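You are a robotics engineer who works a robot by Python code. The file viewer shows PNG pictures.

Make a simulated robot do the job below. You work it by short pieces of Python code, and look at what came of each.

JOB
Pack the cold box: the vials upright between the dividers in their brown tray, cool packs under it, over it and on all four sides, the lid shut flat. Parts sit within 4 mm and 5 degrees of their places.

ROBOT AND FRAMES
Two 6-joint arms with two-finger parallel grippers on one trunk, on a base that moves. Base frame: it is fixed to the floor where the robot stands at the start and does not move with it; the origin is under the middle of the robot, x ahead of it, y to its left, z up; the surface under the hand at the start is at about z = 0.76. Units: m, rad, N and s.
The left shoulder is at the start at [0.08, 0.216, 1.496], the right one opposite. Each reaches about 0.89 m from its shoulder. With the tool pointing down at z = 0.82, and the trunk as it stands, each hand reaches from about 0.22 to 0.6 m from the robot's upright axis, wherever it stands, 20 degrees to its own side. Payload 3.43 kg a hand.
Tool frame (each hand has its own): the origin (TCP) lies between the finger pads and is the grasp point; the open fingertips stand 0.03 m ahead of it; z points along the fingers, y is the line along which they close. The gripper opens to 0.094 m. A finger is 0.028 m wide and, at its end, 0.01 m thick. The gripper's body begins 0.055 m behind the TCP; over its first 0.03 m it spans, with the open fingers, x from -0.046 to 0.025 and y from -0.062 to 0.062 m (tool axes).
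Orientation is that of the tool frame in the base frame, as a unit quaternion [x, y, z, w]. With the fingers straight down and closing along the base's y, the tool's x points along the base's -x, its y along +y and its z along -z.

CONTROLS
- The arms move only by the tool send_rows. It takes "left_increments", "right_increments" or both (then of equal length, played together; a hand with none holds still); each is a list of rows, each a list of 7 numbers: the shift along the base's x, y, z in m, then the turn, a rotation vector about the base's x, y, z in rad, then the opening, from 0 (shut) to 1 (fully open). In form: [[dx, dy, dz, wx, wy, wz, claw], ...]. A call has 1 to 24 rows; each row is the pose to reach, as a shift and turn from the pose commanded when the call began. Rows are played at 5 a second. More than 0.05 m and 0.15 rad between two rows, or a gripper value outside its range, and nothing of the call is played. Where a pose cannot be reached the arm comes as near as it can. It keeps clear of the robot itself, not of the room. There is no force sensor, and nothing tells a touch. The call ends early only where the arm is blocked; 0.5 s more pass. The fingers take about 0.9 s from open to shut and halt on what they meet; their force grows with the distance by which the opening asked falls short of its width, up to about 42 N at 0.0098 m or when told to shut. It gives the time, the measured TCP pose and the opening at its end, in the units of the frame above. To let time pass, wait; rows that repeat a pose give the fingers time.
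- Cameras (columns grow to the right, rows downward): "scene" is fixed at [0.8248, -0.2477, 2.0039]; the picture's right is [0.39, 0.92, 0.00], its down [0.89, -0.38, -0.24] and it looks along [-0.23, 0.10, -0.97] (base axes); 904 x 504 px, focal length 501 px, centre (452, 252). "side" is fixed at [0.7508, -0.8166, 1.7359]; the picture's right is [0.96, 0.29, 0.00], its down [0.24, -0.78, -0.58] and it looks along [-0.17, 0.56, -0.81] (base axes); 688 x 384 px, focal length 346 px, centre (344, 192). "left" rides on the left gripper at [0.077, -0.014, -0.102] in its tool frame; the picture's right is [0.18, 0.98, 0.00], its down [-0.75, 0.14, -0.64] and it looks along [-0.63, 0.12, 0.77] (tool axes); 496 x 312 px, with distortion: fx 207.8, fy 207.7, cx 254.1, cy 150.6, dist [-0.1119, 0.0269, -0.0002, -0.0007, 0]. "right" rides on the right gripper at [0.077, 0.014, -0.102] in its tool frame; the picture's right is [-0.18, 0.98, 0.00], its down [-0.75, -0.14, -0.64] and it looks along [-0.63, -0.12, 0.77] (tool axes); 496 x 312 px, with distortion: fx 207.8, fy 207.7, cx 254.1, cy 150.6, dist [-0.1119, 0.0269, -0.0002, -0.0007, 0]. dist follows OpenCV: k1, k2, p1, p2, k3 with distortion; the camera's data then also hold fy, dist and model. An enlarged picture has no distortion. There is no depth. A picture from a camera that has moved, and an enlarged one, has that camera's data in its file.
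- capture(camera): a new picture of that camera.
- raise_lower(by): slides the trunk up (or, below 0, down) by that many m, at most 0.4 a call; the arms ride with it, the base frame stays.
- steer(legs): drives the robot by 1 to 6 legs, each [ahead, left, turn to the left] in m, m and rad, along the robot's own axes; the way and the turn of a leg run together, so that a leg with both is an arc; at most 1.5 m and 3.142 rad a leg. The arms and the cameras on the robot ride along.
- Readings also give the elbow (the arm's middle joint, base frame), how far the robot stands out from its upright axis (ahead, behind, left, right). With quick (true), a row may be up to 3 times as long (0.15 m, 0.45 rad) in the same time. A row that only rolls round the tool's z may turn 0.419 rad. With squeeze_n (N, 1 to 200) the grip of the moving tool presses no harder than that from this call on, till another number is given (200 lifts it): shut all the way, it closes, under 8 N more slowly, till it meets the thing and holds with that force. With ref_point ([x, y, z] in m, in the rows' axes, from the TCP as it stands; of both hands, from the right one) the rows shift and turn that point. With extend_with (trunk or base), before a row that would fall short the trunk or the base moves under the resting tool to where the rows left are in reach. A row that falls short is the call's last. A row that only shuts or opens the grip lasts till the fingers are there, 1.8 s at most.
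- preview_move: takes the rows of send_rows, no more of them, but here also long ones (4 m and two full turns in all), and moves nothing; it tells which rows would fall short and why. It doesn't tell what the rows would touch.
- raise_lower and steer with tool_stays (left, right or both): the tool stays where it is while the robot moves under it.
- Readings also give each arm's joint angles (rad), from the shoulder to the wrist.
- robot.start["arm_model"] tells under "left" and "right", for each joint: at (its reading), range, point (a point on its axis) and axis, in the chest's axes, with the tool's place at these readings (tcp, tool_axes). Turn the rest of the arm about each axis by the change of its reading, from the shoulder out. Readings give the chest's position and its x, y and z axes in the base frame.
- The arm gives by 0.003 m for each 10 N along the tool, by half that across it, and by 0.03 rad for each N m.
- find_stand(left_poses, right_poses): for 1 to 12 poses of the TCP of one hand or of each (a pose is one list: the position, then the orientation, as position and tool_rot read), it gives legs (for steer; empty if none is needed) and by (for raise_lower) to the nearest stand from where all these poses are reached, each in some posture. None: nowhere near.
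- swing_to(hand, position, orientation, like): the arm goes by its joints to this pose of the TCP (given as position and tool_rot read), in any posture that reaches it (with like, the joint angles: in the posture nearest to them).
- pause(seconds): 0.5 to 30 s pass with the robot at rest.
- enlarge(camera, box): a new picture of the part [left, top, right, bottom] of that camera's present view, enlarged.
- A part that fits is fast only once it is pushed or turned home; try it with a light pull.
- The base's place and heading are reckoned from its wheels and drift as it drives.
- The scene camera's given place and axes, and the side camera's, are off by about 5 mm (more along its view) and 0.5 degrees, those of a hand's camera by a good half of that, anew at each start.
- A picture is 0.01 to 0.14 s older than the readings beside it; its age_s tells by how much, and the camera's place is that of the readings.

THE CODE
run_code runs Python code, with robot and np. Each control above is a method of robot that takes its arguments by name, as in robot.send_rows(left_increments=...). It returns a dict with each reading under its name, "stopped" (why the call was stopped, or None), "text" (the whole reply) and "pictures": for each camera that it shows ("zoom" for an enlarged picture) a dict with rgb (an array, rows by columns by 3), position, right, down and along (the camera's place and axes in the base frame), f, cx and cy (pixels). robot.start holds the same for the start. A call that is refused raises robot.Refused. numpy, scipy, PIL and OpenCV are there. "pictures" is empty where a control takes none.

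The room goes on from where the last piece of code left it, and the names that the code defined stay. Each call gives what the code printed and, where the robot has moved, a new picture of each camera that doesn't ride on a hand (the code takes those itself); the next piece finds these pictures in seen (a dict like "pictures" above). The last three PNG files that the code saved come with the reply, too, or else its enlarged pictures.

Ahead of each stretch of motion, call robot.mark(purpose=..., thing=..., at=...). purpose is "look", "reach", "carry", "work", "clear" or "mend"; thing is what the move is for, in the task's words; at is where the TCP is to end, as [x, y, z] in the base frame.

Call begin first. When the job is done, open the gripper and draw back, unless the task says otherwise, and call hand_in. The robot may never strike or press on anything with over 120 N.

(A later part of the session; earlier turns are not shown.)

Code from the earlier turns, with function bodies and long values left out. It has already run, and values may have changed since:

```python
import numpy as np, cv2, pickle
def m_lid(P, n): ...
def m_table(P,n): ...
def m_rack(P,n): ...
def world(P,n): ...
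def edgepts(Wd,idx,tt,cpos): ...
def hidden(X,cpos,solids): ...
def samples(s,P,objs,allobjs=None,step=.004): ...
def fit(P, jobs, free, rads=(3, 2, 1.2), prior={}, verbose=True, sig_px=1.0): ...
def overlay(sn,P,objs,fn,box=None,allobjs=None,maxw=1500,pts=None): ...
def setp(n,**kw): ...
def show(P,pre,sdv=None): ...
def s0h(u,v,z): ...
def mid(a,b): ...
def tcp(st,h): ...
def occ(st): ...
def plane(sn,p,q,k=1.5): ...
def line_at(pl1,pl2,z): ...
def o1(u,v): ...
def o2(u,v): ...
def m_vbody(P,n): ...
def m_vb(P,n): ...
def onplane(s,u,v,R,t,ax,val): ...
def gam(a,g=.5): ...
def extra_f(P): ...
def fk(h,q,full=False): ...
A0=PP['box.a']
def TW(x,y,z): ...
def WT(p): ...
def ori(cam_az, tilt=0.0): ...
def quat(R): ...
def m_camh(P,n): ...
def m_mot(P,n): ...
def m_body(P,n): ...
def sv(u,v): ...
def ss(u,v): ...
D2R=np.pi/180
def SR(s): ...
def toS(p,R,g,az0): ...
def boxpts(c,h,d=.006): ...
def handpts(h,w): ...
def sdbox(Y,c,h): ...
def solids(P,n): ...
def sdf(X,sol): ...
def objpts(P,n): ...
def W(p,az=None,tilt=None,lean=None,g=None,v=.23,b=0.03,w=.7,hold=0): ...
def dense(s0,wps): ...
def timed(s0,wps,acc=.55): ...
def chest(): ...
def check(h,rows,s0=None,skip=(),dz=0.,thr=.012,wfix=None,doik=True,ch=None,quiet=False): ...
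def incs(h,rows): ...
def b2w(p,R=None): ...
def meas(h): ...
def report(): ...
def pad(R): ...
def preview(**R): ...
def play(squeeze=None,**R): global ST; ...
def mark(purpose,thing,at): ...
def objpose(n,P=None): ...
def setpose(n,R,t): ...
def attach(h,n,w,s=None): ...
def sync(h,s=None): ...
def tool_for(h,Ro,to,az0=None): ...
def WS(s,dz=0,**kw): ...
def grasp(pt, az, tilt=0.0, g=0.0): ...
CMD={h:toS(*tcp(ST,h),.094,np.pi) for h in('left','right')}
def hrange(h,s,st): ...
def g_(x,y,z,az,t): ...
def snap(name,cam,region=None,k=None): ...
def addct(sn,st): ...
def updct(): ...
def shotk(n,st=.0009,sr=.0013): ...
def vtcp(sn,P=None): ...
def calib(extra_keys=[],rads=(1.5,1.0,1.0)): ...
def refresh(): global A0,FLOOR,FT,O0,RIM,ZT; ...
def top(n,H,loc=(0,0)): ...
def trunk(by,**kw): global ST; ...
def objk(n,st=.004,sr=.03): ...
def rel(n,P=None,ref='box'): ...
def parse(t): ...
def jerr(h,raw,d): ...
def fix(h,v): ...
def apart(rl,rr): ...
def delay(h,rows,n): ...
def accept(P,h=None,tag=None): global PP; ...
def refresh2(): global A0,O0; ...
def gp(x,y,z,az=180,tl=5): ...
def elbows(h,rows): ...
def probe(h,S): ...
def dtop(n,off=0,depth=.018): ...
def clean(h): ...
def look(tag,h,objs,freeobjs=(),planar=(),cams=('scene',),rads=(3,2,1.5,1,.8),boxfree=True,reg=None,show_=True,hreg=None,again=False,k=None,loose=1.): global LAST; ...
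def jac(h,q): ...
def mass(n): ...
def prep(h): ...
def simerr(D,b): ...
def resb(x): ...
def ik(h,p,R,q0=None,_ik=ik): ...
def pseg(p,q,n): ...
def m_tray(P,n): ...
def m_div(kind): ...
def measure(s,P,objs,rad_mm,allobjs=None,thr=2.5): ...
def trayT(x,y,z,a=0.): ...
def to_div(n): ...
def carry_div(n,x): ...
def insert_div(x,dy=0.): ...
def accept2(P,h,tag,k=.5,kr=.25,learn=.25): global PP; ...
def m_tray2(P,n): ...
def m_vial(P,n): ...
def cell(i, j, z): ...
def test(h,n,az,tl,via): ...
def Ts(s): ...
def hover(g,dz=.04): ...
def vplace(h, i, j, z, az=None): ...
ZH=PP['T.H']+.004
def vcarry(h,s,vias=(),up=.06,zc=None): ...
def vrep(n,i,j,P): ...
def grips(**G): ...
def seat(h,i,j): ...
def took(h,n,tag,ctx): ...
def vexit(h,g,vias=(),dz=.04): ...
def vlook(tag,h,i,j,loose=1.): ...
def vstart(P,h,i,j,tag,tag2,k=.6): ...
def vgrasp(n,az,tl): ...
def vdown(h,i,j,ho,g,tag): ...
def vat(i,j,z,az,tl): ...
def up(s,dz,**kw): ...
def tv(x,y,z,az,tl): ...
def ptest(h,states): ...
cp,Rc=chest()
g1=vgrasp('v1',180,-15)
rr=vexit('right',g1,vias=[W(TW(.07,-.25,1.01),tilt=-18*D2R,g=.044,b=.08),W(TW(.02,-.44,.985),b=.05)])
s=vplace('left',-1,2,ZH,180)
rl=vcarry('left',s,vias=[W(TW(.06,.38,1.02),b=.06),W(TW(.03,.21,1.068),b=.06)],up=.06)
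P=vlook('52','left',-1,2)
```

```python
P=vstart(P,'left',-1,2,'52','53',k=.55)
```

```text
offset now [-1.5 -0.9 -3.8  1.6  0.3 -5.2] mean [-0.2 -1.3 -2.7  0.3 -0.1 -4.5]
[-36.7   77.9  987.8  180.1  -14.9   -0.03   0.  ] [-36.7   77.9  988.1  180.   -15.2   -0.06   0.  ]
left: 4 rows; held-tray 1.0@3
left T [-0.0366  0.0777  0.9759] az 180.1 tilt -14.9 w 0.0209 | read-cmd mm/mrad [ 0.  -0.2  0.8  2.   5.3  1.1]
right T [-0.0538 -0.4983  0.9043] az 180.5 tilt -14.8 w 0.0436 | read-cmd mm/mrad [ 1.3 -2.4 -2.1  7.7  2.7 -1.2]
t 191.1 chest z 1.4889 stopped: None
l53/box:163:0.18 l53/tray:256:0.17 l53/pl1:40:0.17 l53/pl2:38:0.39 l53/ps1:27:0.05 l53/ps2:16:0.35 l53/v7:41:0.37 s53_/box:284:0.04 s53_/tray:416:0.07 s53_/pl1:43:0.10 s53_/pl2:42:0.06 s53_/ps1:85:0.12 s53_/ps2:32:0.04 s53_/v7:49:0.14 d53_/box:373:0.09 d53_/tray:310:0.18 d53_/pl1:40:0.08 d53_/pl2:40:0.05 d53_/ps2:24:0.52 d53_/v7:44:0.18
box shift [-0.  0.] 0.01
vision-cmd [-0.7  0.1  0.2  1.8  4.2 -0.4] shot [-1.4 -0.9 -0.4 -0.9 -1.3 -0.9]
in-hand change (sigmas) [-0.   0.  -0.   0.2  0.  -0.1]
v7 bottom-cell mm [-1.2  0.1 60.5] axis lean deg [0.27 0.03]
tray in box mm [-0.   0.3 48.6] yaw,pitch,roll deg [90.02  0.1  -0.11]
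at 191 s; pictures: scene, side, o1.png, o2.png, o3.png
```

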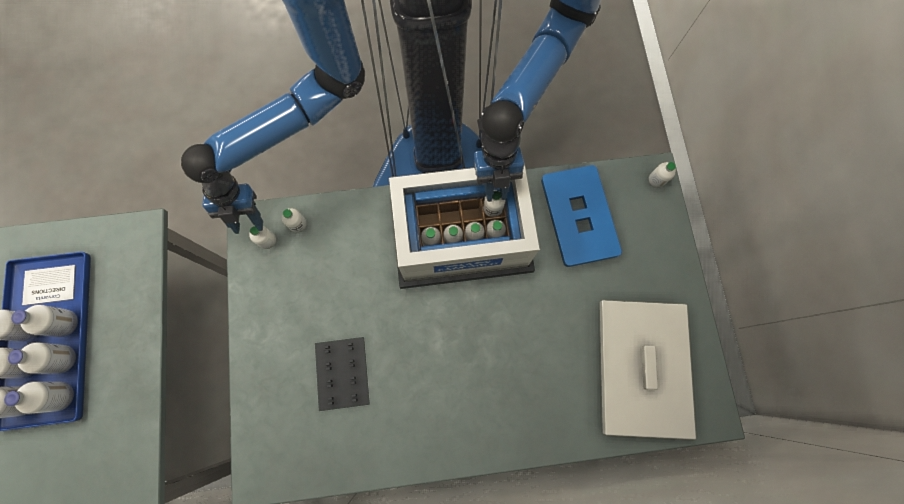

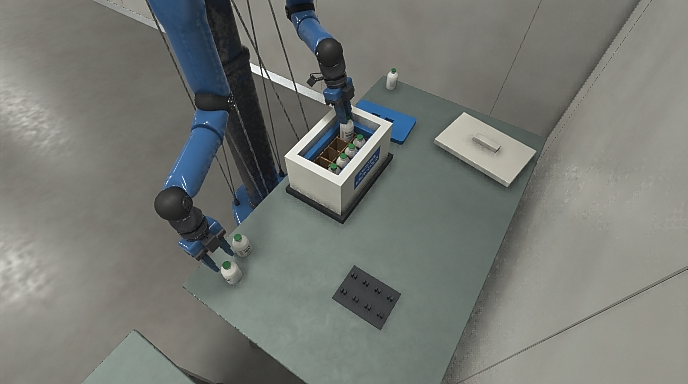

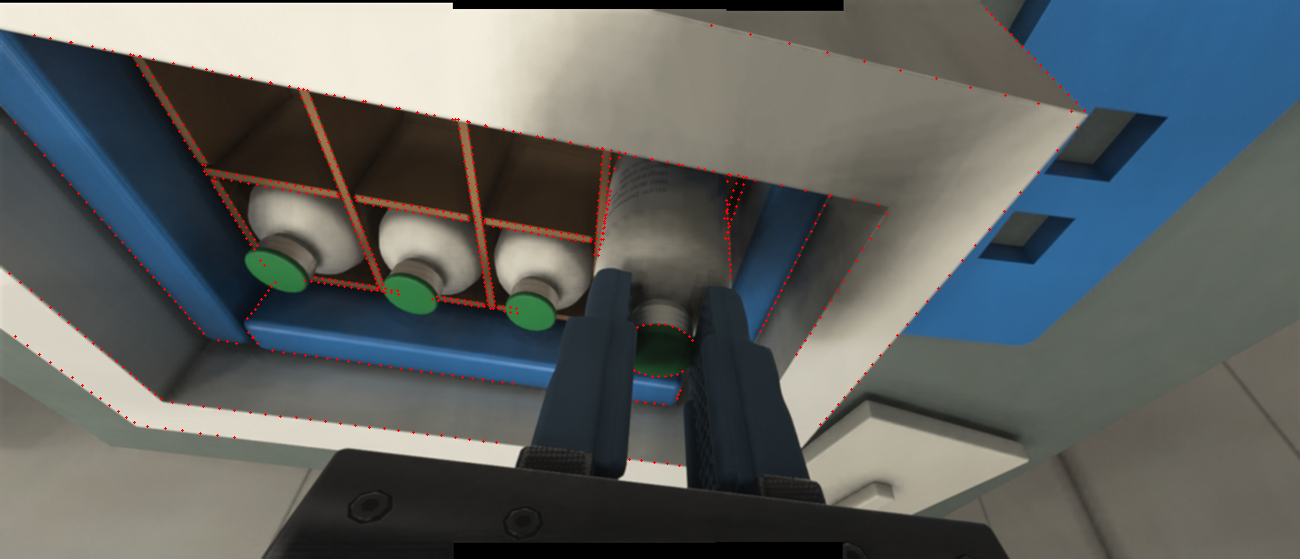

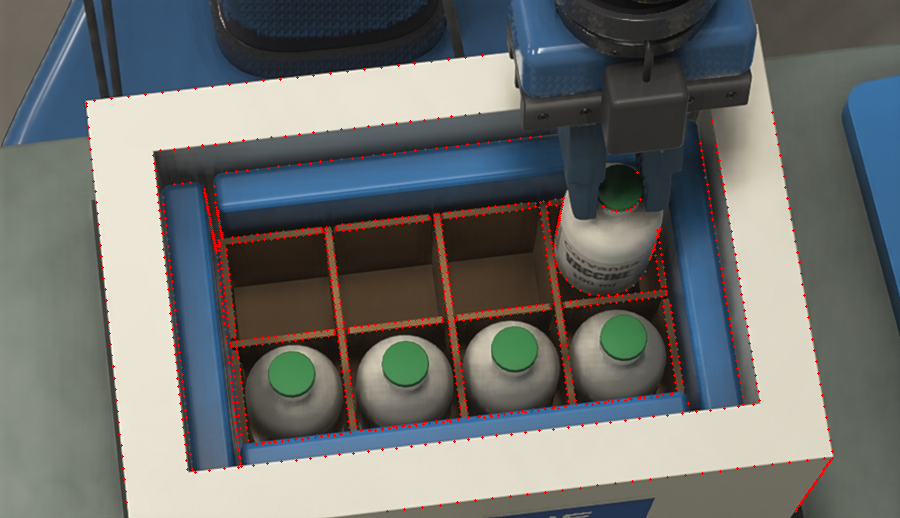

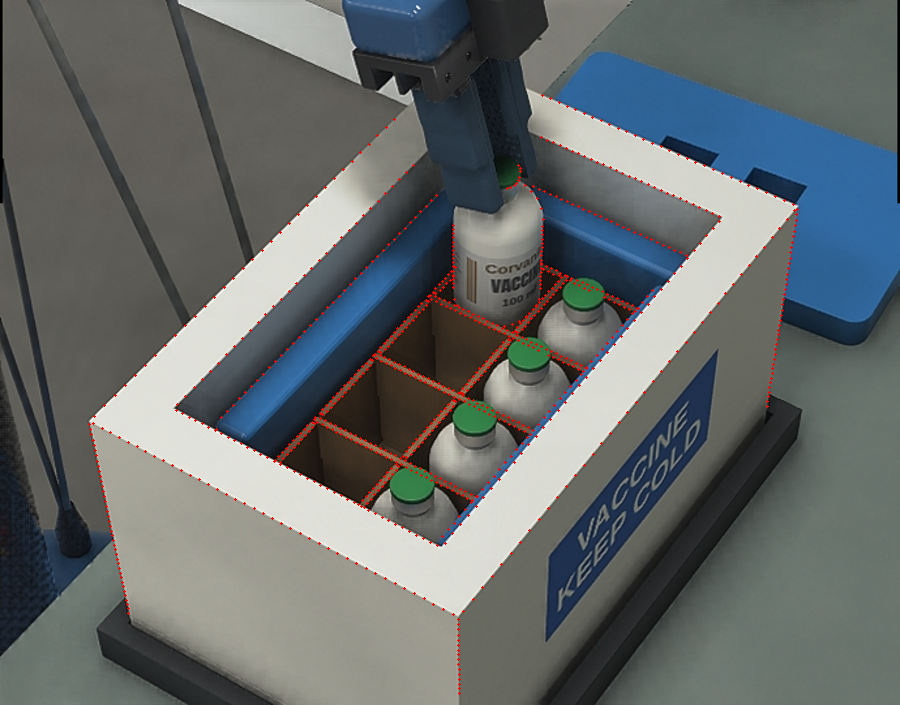

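```python
accept2(P,'left','53',k=.8,kr=.5,learn=.3)
s=vplace('left',-1,2,.003,180); r2=np.array([s]); r2[:,6]=.028; check('left',r2,s0=s,thr=.03,skip=('v7','tray','f1'))
P=look('54','right',['v1','v2','rack','box','table'],planar=['v1','v2'],cams=('scene','side'),reg={'scene':(220,180,340,270),'side':(195,215,285,300)},boxfree=False)
for n in('v1','v2'): print(n,np.round(WT(objpose(n,P)[1])*1000,1),np.round(WT(objpose(n)[1])*1000,1))
```

```text
offset now [-1.6 -1.  -3.1  2.7  4.3 -5.3] mean [-0.5 -1.2 -3.   0.6 -0.  -4.6]
left: 1 rows; tip-box 26.0@0, tip-pl1 7.2@0, tip-ps2 5.9@0, tip-v8 25.7@0, fing-box 17.1@0, fing-pl1 6.4@0, fing-ps2 2.7@0, body-box 22.7@0, held-box 23.1@0, held-pl1 7.3@0, held-ps2 6.7@0, held-v5 26.4@0, held-v8 5.4@0
   ik err 0.0@0 ext 0.423..0.423 q6 min -1.387@0 q7 0.67..0.67 q5 -0.16..-0.16 q1 -0.65..-0.65 q2 -0.43
r54/v1:78:0.09 r54/v2:52:0.04 r54/rack:45:0.49 r54/box:2:0.43 r54/table:20:0.29 s54_/v1:65:0.13 s54_/v2:86:0.11 s54_/table:15:0.27 d54_/v1:81:0.08 d54_/v2:78:0.08 d54_/table:10:0.63
vision-cmd [-0.9 -1.6 -2.3  4.2  2.2 -0.7] shot [-1.2 -0.4 -0.4 -0.1 -1.3  0. ]
v1 [ -48.  -496.3  759.2] [ -48.  -496.3  759.2]
v2 [ -82.2 -416.2  759.2] [ -82.2 -416.2  759.2]
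at 191 s; pictures: o1.png, o2.png, o3.png
```

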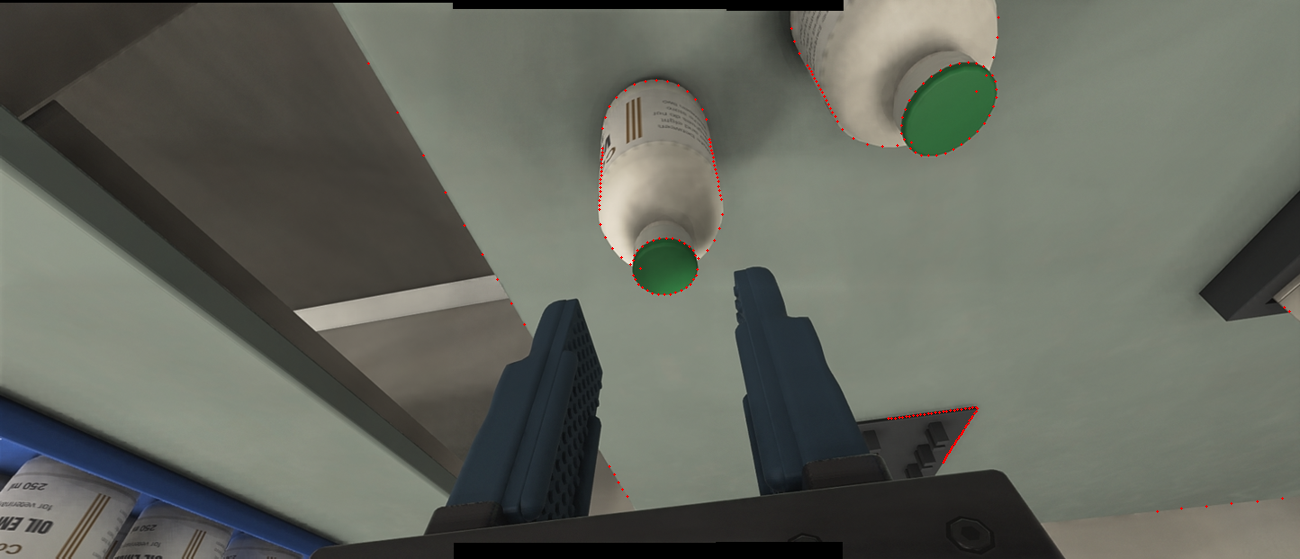

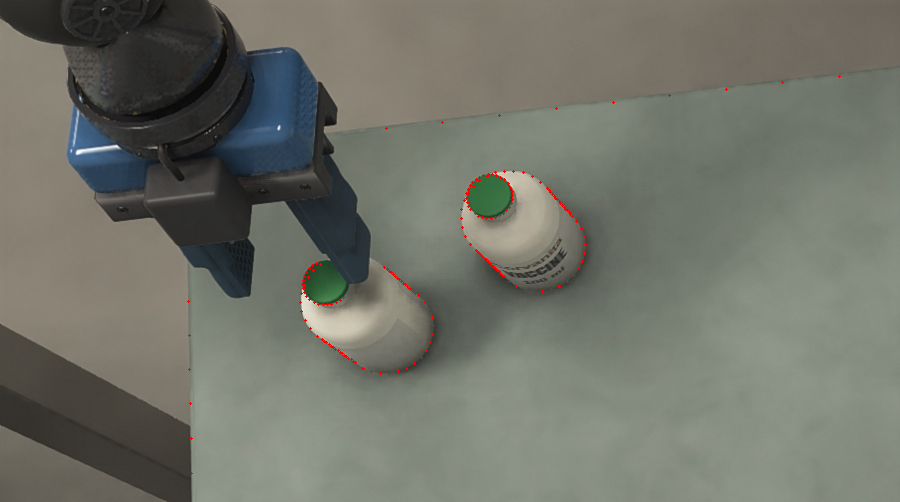

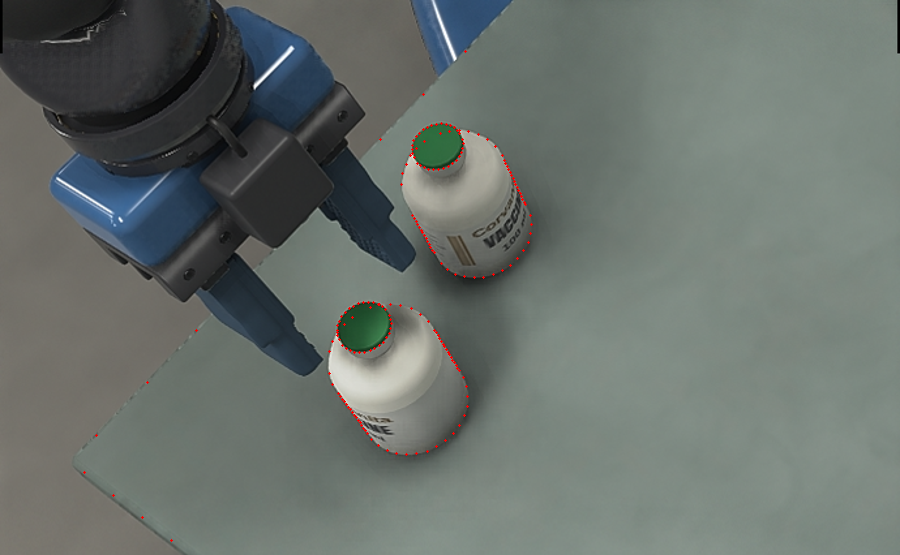

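```python
accept2(P,'right','54',k=.7,kr=.5,learn=.1)
def vdown(h,i,j,ho,g,tag):
    az=round((CMD[h][3]-A0)/D2R/90)*90; s=vplace(h,i,j,.0032,az)
    R={h:timed(CMD[h],[WS(s,dz=.012,v=.07,b=.005),WS(s,v=.04)])}
    if ho:
        r=timed(CMD[ho],[WS(g,v=.08)]); R[ho]=delay(ho,r,len(R[h])-len(r))
    for k_,r in R.items(): check(k_,r,thr=.008)
    pv=preview(**R); assert pv=='every row is in reach',pv
    play(**R); return vlook(tag,h,i,j,loose=3)
g1=vgrasp('v1',180,-15)
P=vdown('left',-1,2,'right',g1,'55')
```

```text
offset now [ 2.6 -0.6 -2.5  3.9  0.2 -2.2] mean [ 3.5  1.  -0.4 -0.1 -1.2 -0.6]
left: 6 rows; held-tray 0.1@5, held-pl1 6.5@0, held-ps2 6.6@0, held-v8 5.4@4, fing-ps2 4.9@5, held-f1 2.9@5, tip-pl1 7.3@5, fing-pl1 6.5@5
   ik err 0.0@5 ext 0.380..0.423 q6 min -1.542@0 q7 0.64..0.67 q5 -0.16..-0.16 q1 -0.65..-0.65 q2 -0.44
right: 6 rows; 
   ik err 0.0@4 ext 0.489..0.519 q6 min -1.494@0 q7 -1.11..-1.09 q5 0.23..0.23 q1 1.07..1.08 q2 -0.15
left T [-0.0351  0.078   0.9193] az 180.1 tilt -15.3 w 0.0209 | read-cmd mm/mrad [ 1.6 -0.   1.3  1.6 -2.5  2.9]
right T [-0.0541 -0.4962  0.8663] az 180.1 tilt -14.9 w 0.0436 | read-cmd mm/mrad [ 1.6 -0.4 -0.1  2.1  2.3  2.1]
t 192.8 chest z 1.4889 stopped: None
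l55/box:108:0.13 l55/tray:178:0.09 l55/pl2:15:0.09 l55/ps1:14:0.05 l55/ps2:4:0.11 l55/v7:9:0.03 s55_/box:279:0.05 s55_/tray:405:0.05 s55_/pl1:38:0.10 s55_/pl2:42:0.06 s55_/ps1:85:0.12 s55_/ps2:29:0.03 s55_/v7:25:0.11 d55_/box:358:0.07 d55_/tray:309:0.14 d55_/pl1:36:0.08 d55_/pl2:40:0.04 d55_/ps2:22:0.54 d55_/v7:16:0.15
box shift [0. 0.] -0.03
vision-cmd [ 0.9  0.3  0.5  3.3 -3.   4. ] shot [-1.1 -0.3 -0.4 -0.9 -0.1 -1.4]
in-hand change (sigmas) [ 0. -0. -0. -0. -0.  0.]
v7 bottom-cell mm [0.9 0.3 3.7] axis lean deg [-0.2   0.09]
tray in box mm [ 0.   0.3 48.6] yaw,pitch,roll deg [90.08  0.1  -0.11]
at 193 s; pictures: scene, side, o1.png, o2.png, o3.png
```

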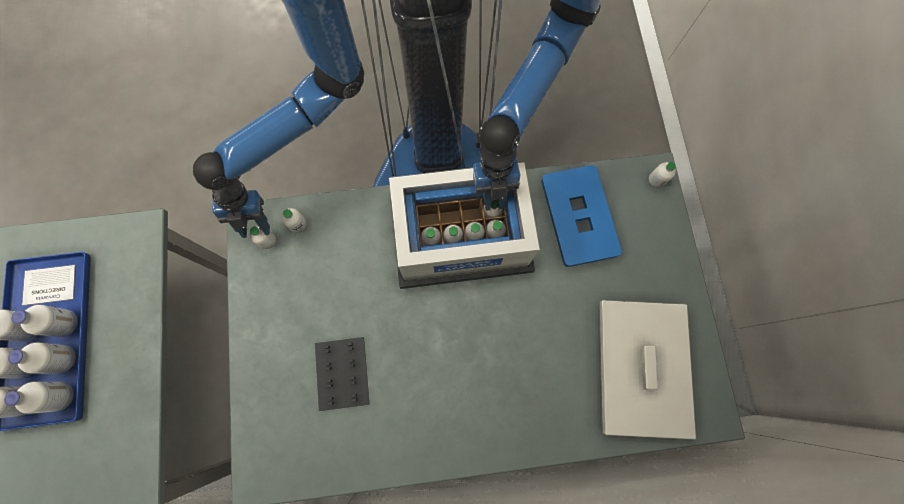

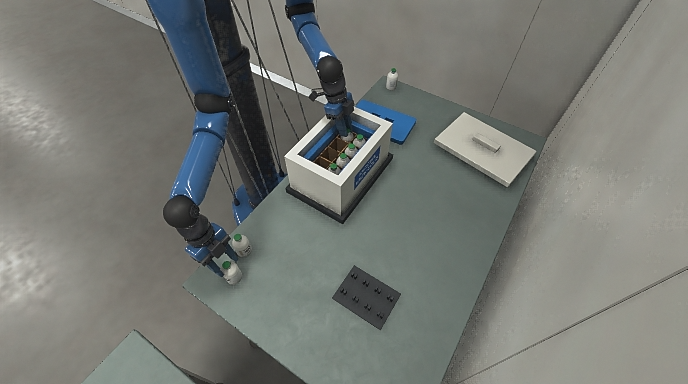

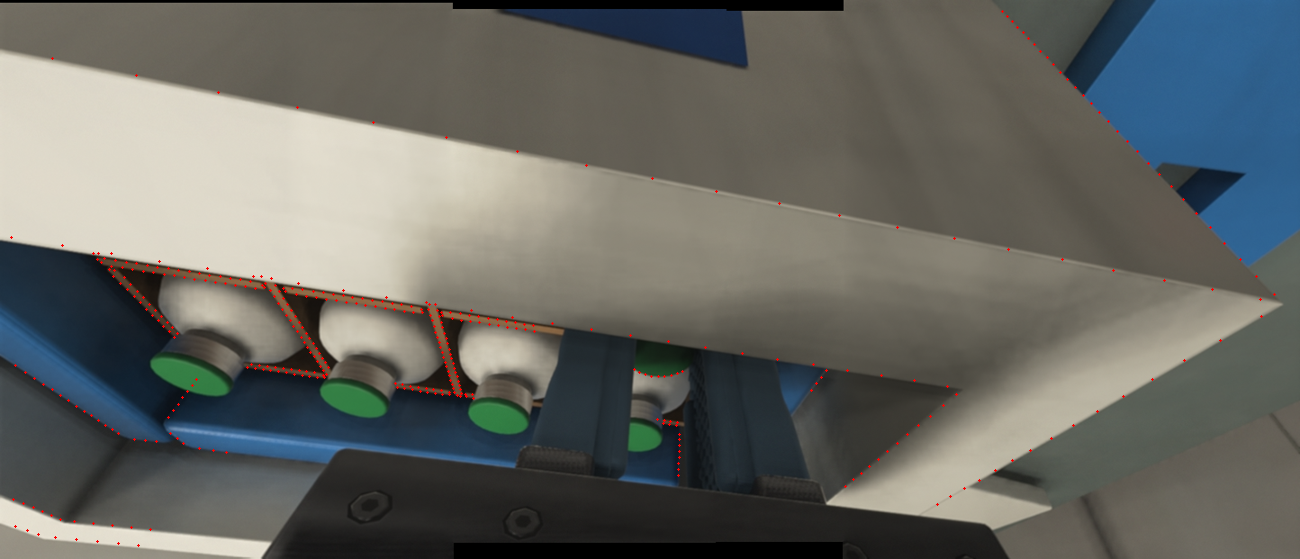

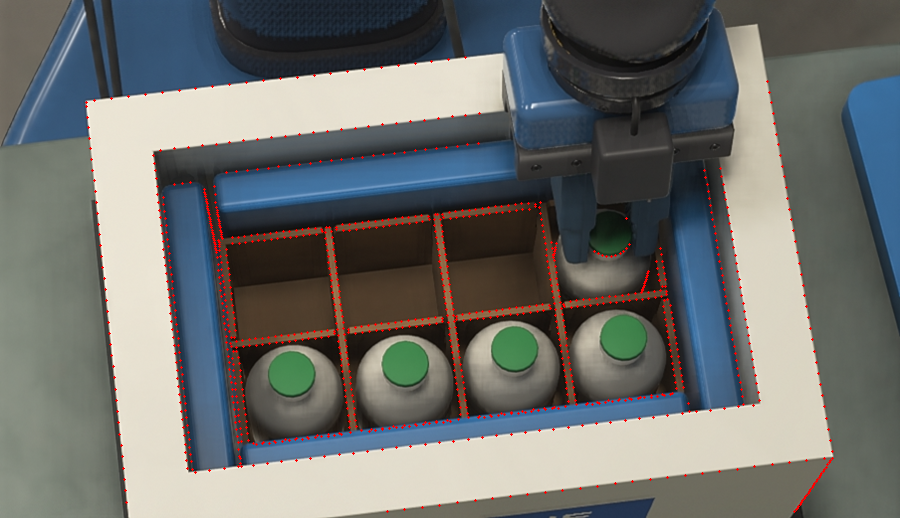

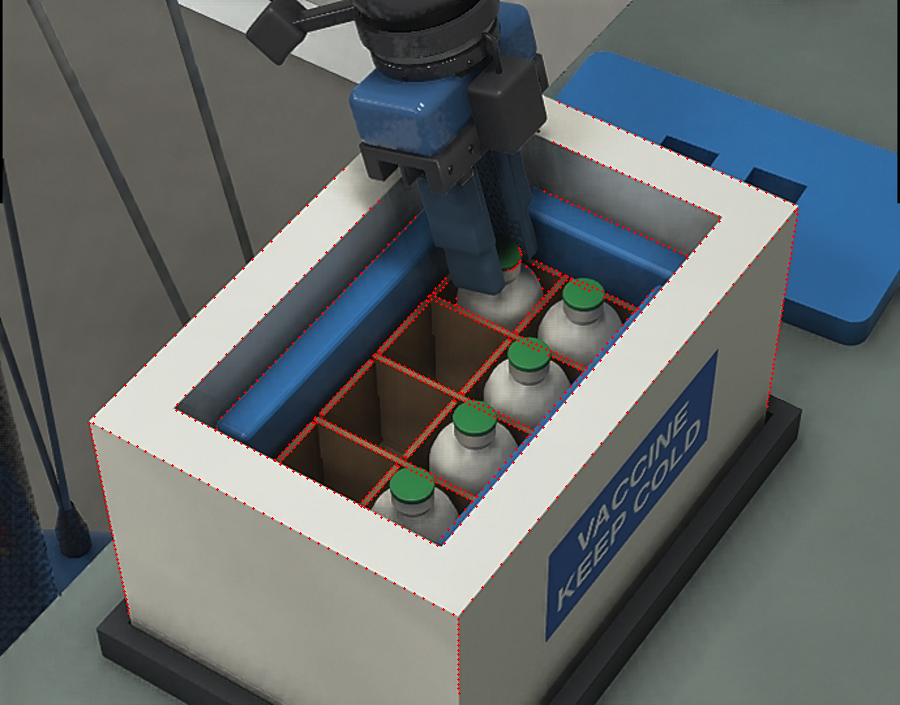

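```python
accept2(P,'left','55',k=.3,kr=.3,learn=.2)
mark('clear','vial',CMD['left'][:3])
grips(left=.028,right=0.)
seat('left',-1,2)
took('right','v1','56',['rack','v2'])
g6=vgrasp('v6',180,-15)
rl=vexit('left',g6,vias=[W(TW(.04,.27,1.01),g=.044,b=.08),W(TW(.01,.46,.985),b=.05)])
s=vplace('right',-1,-2,ZH+.001,180); print(Ts(s))
rr=vcarry('right',s,vias=[W(TW(.05,-.39,1.01),b=.06),W(TW(.04,-.22,1.068),b=.06)],up=.06)
print(len(rl),len(rr)); check('left',rl); check('right',rr); apart(rl,rr); print(elbows('left',rl)[:,:2].round(2).T); print(elbows('right',rr)[:,:2].round(2).T); print(preview(left=rl,right=rr))
```

```text
offset now [-0.6 -0.7 -2.6  5.  -0.8 -0.9] mean [-0.8 -1.1 -3.   1.2  1.3 -4.8]
left T [-0.0351  0.0778  0.9191] az 180.1 tilt -15.3 w 0.028 | read-cmd mm/mrad [ 0.9 -0.3  0.9  0.9 -1.   1.6]
right T [-0.0532 -0.4964  0.8662] az 180.1 tilt -14.7 w 0.0213 | read-cmd mm/mrad [ 2.1 -0.7 -0.2  1.8  4.5  0.3]
t 195.3 chest z 1.4889 stopped: None
r56/v1:56:0.15 r56/rack:38:1.06 r56/v2:63:0.06
vision-cmd [ 0.8  0.5 -0.4  0.5  4.1  0.3] shot [-0.9 -0.5  0.1 -0.8 -0.1  0.4]
offset now [ 3.7  0.4 -2.3  2.4  3.6 -1.1] mean [ 3.4  0.8 -0.6  0.3 -1.1 -0.8]
in hand [ 20.1   0.1 105.1]
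[-33.1 -77.3 989.9 180.  -14.8  -0.    0. ]
17 17
left: 17 rows; tip-tray 11.0@0, tip-pl1 8.8@0, tip-ps2 5.7@0, tip-v7 2.8@0, fing-pl1 9.1@0, fing-ps2 6.4@0
   ik err 0.0@2 ext 0.347..0.523 q6 min -1.697@11 q7 -1.28..0.66 q5 -0.16..0.25 q1 -0.65..1.29 q2 -0.45
right: 17 rows; held-table 5.3@0, held-pl1 7.3@15, held-ps1 7.3@15, held-tray 5.0@16, held-v3 9.0@16
   ik err 0.0@13 ext 0.311..0.509 q6 min -1.923@12 q7 -1.10..0.72 q5 -0.18..0.23 q1 -0.76..1.07 q2 -0.35
hands apart min 0.470 @2
[[-0.02 -0.02 -0.02 -0.04 -0.04 -0.02 -0.    0.02  0.04  0.06  0.08  0.09  0.09  0.09  0.09  0.09  0.09]
 [ 0.29  0.29  0.28  0.26  0.23  0.21  0.2   0.19  0.19  0.2   0.21  0.23  0.23  0.24  0.25  0.25  0.25]]
[[ 0.07  0.07  0.06  0.06  0.06  0.06  0.05  0.03  0.02  0.02  0.01  0.02  0.03  0.03  0.02  0.02  0.02]
 [-0.2  -0.2  -0.19 -0.19 -0.2  -0.2  -0.2  -0.2  -0.21 -0.22 -0.24 -0.25 -0.26 -0.27 -0.27 -0.28 -0.28]]
every row is in reach
at 195 s; pictures: scene, side, o1.png
```

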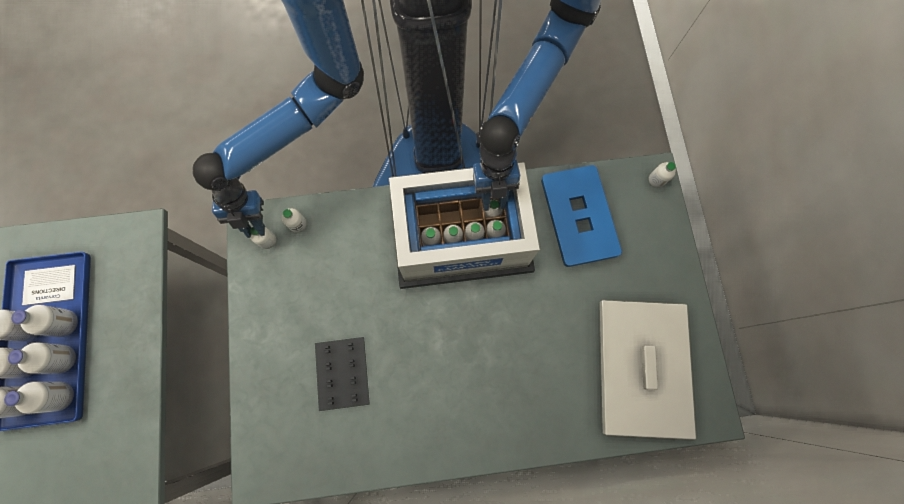

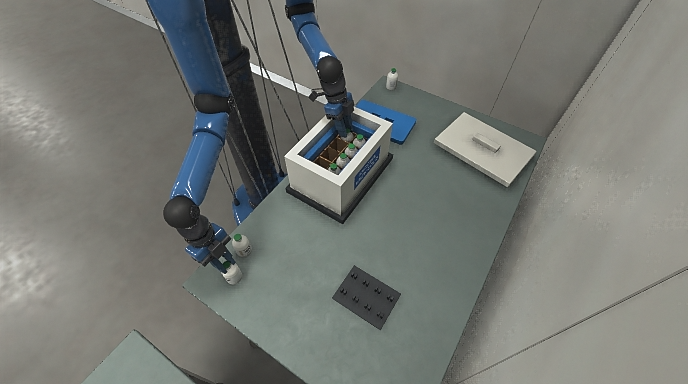

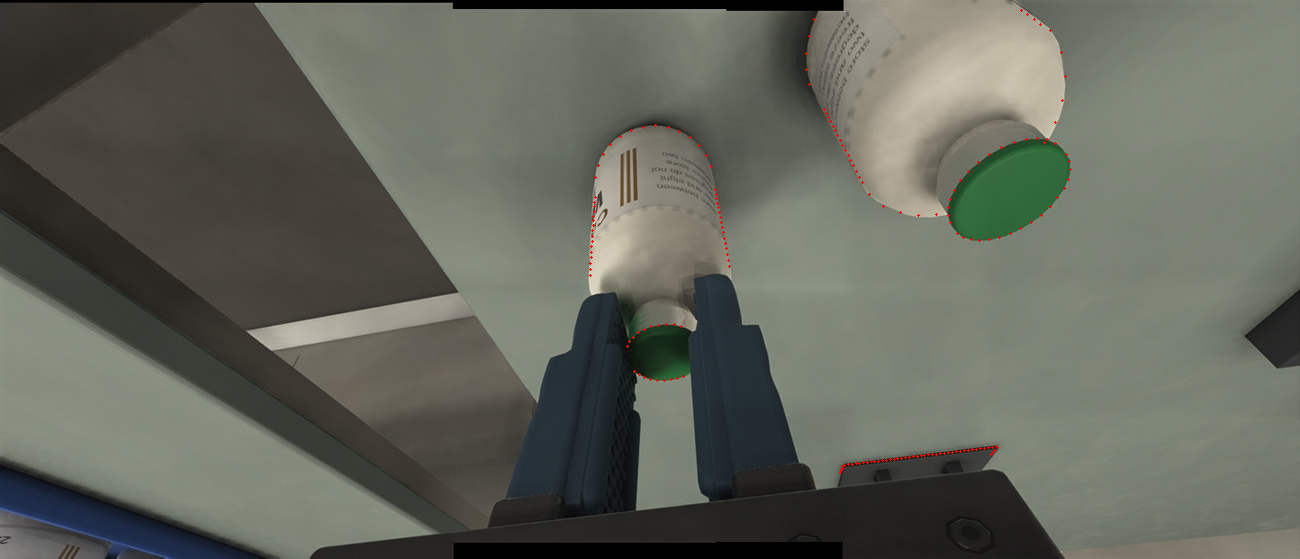

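```python
mark('carry','vial',vplace('right',-1,-2,.003,180)[:3])
play(left=rl,right=rr)
P=vlook('57','right',-1,-2)
```

```text
left T [-0.0969  0.5379  0.9076] az 179.9 tilt -15.0 w 0.0441 | read-cmd mm/mrad [-0.6 -1.   1.2 -1.2  0.1  3.3]
right T [-0.0329 -0.0778  0.9889] az 180.1 tilt -14.7 w 0.0213 | read-cmd mm/mrad [-0.  -0.6 -1.   2.4  0.4  0.3]
t 199.2 chest z 1.4889 stopped: None
r57/box:167:0.13 r57/tray:262:0.10 r57/pl1:38:0.06 r57/pl2:36:0.41 r57/ps1:19:0.16 r57/ps2:26:0.24 r57/v1:48:0.13 s57_/box:287:0.04 s57_/tray:416:0.07 s57_/pl1:42:0.10 s57_/pl2:42:0.06 s57_/ps1:69:0.14 s57_/ps2:43:0.05 s57_/v1:44:0.10 d57_/box:370:0.11 d57_/tray:282:0.17 d57_/pl1:33:0.08 d57_/pl2:40:0.04 d57_/ps2:35:0.46 d57_/v1:40:0.09
box shift [ 0.1 -0. ] 0.06
vision-cmd [ 0.5  0.2 -1.6  0.6 -1.1 -0.1] shot [ 0.6 -0.2 -0.7 -1.  -0.3  1.8]
in-hand change (sigmas) [-0.2 -0.1  0.3  0.2  0.2 -0.1]
v1 bottom-cell mm [ 0.8  0.3 73.3] axis lean deg [0.1  0.03]
tray in box mm [-0.1  0.3 48.6] yaw,pitch,roll deg [90.01  0.1  -0.11]
at 199 s; pictures: scene, side, o1.png, o2.png, o3.png
```

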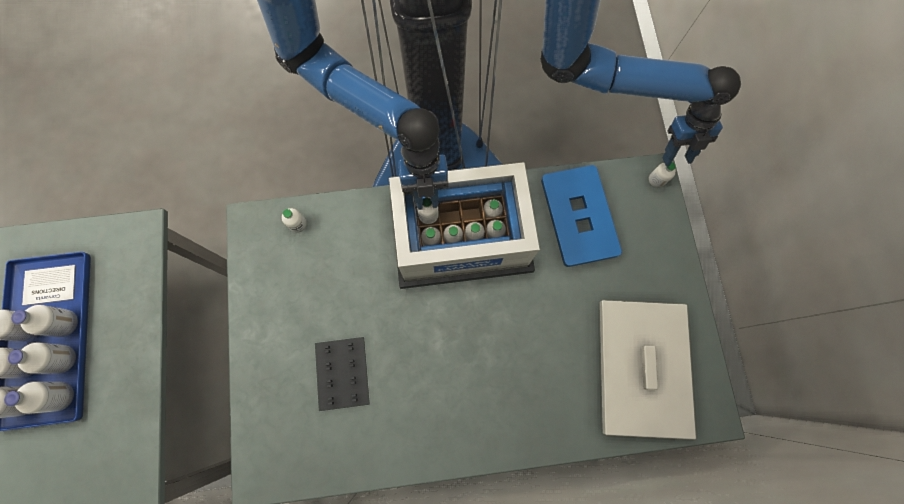

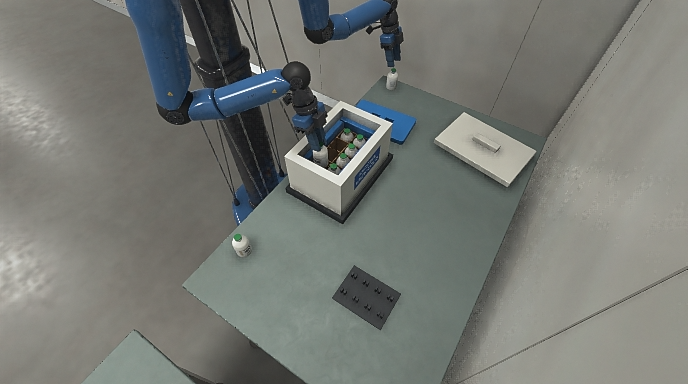

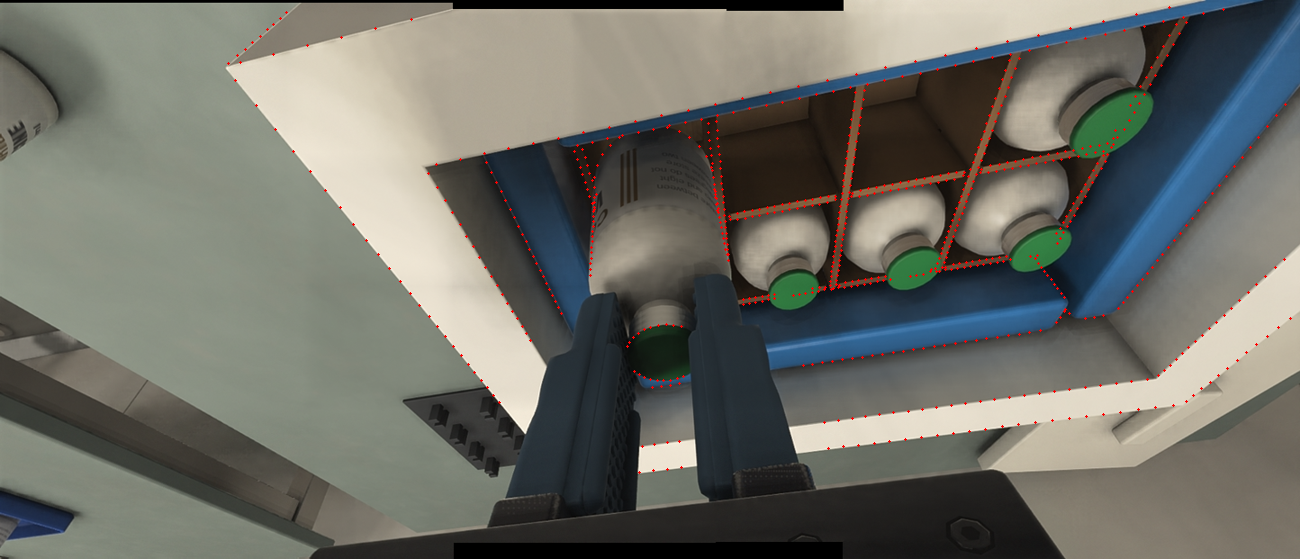

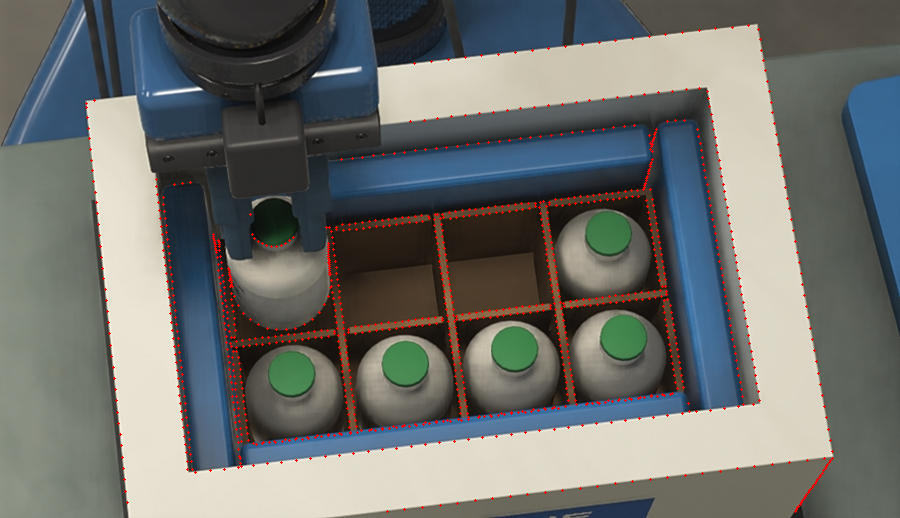

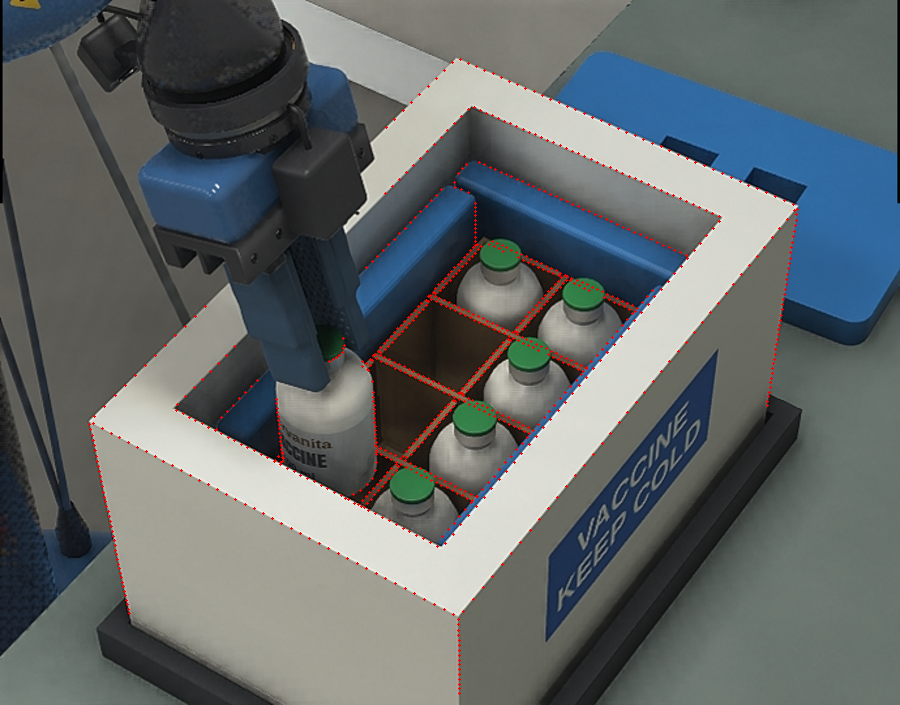

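```python
P=vstart(P,'right',-1,-2,'57','58',k=.6)
```

```text
offset now [ 3.9  1.  -2.2  0.9 -2.1 -0.9] mean [ 3.4  0.7 -0.9  0.6 -0.4 -0.8]
[-33.  -77.  988.9 180.  -14.8  -0.    0. ] [-33.9  -77.2  988.3  180.   -14.9   -0.04   0.  ]
right: 4 rows; held-tray 0.8@3
left T [-0.0958  0.5396  0.9087] az 179.9 tilt -14.9 w 0.0441 | read-cmd mm/mrad [ 0.4  0.4  2.3 -1.1  2.1  3.6]
right T [-0.0318 -0.078   0.9741] az 180.0 tilt -14.8 w 0.0213 | read-cmd mm/mrad [ 1.8 -1.4 -1.2 -0.4  3.   2.8]
t 200.3 chest z 1.4889 stopped: None
r58/box:151:0.12 r58/tray:245:0.09 r58/pl1:39:0.02 r58/pl2:36:0.33 r58/ps1:17:0.11 r58/ps2:23:0.19 r58/v1:45:0.19 s58_/box:286:0.04 s58_/tray:411:0.07 s58_/pl1:36:0.09 s58_/pl2:42:0.06 s58_/ps1:62:0.15 s58_/ps2:43:0.05 s58_/v1:42:0.05 d58_/box:368:0.11 d58_/tray:275:0.17 d58_/pl1:33:0.08 d58_/pl2:40:0.05 d58_/ps2:35:0.47 d58_/v1:30:0.07
box shift [-0.  0.] -0.01
vision-cmd [-0.2 -0.1 -0.5 -1.   2.3  1.2] shot [ 0.1 -0.5  0.2 -1.2 -0.6  0.8]
in-hand change (sigmas) [ 0.   0.1 -0.   0.2 -0.  -0.1]
v1 bottom-cell mm [-0.5 -0.1 60. ] axis lean deg [0.03 0.15]
tray in box mm [-0.1  0.4 48.6] yaw,pitch,roll deg [90.01  0.1  -0.11]
at 200 s; pictures: scene, side, o1.png, o2.png, o3.png
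```

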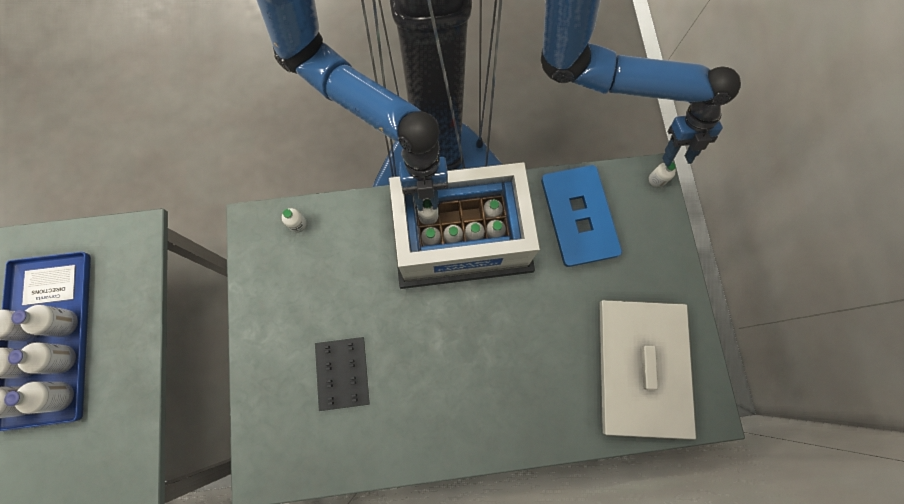

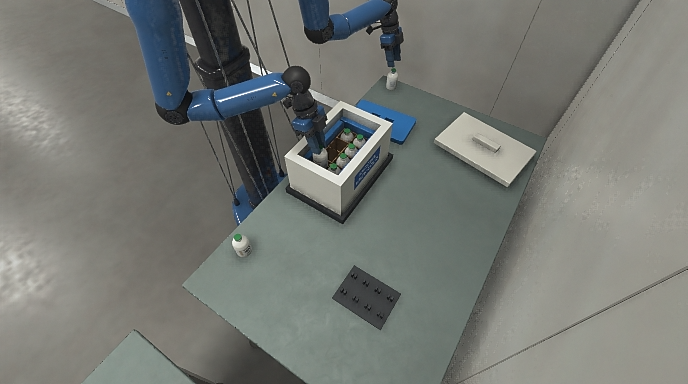

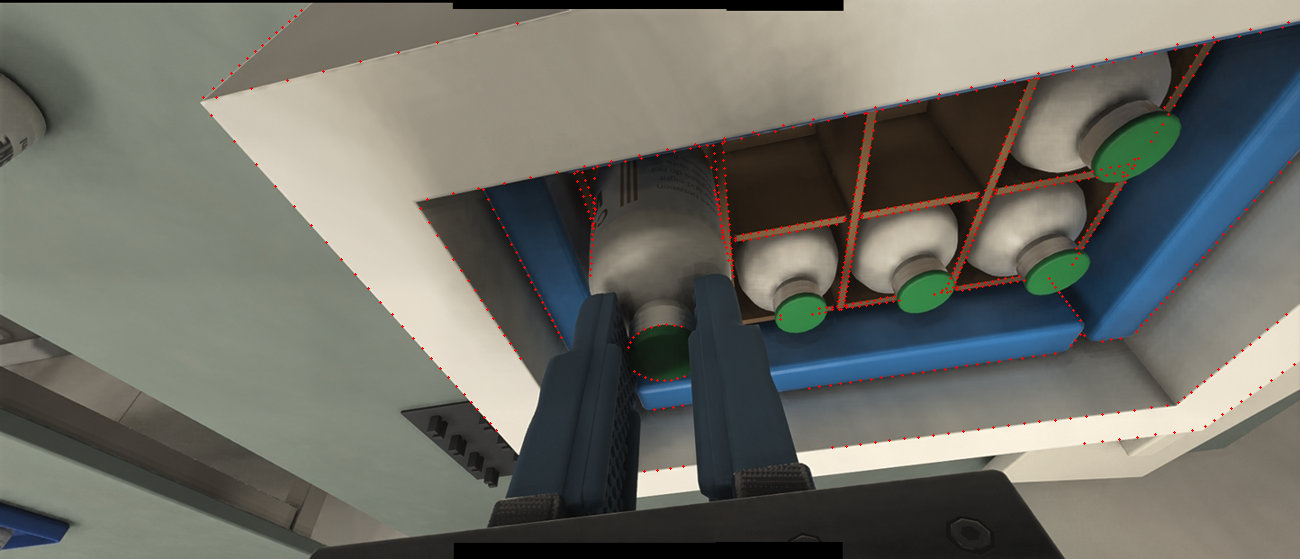

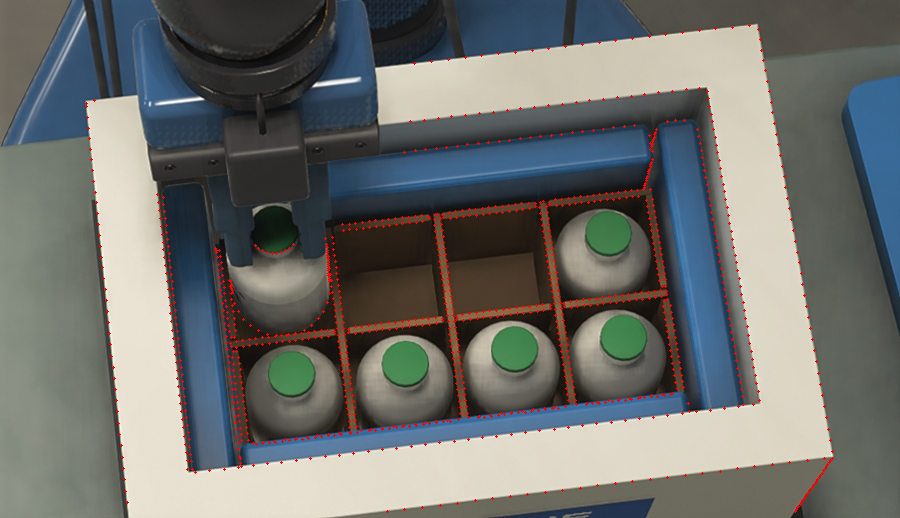

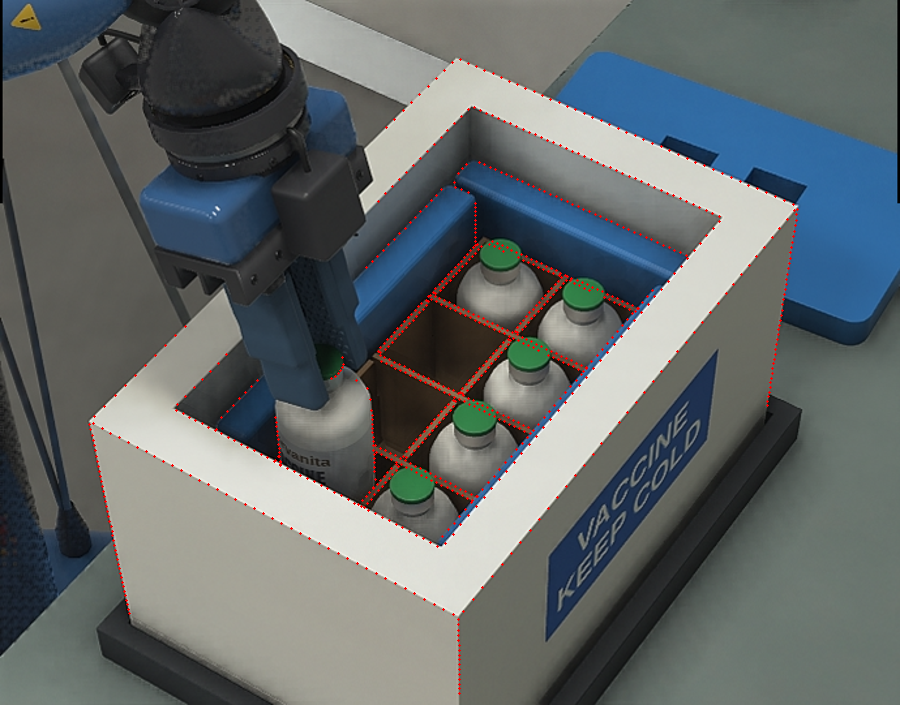

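```python
accept2(P,'right','58',k=.7,kr=.5,learn=.3)
P=look('59','left',['v6','lid','f2','table'],planar=['v6','f2'],cams=('scene','side'),reg={'scene':(530,140,700,280),'side':(345,50,445,150)},boxfree=False)
for n in('v6','f2'): print(n,np.round(WT(objpose(n,P)[1])*1000,1),np.round(WT(objpose(n)[1])*1000,1))
```

```text
offset now [ 3.5  0.9 -2.2 -0.2  1.   0.4] mean [ 3.5  0.8 -1.2  0.7 -0.8 -0.8]
l59/v6:80:0.16 l59/lid:12:0.44 l59/f2:159:0.13 l59/table:25:0.73 s59_/v6:64:0.09 s59_/f2:212:0.15 s59_/table:29:0.07 d59_/v6:79:0.18 d59_/lid:46:0.02 d59_/f2:120:0.17 d59_/table:27:0.35
vision-cmd [-0.4  1.   1.  -1.1  1.7 -0.6] shot [ 0.1 -0.5 -0.4  0.2  0.  -0.1]
v6 [-88.4 539.1 759.2] [-88.4 539.1 759.2]
f2 [-13.4 314.1 759.2] [-13.4 314.1 759.2]
at 200 s; pictures: o1.png, o2.png, o3.png
```

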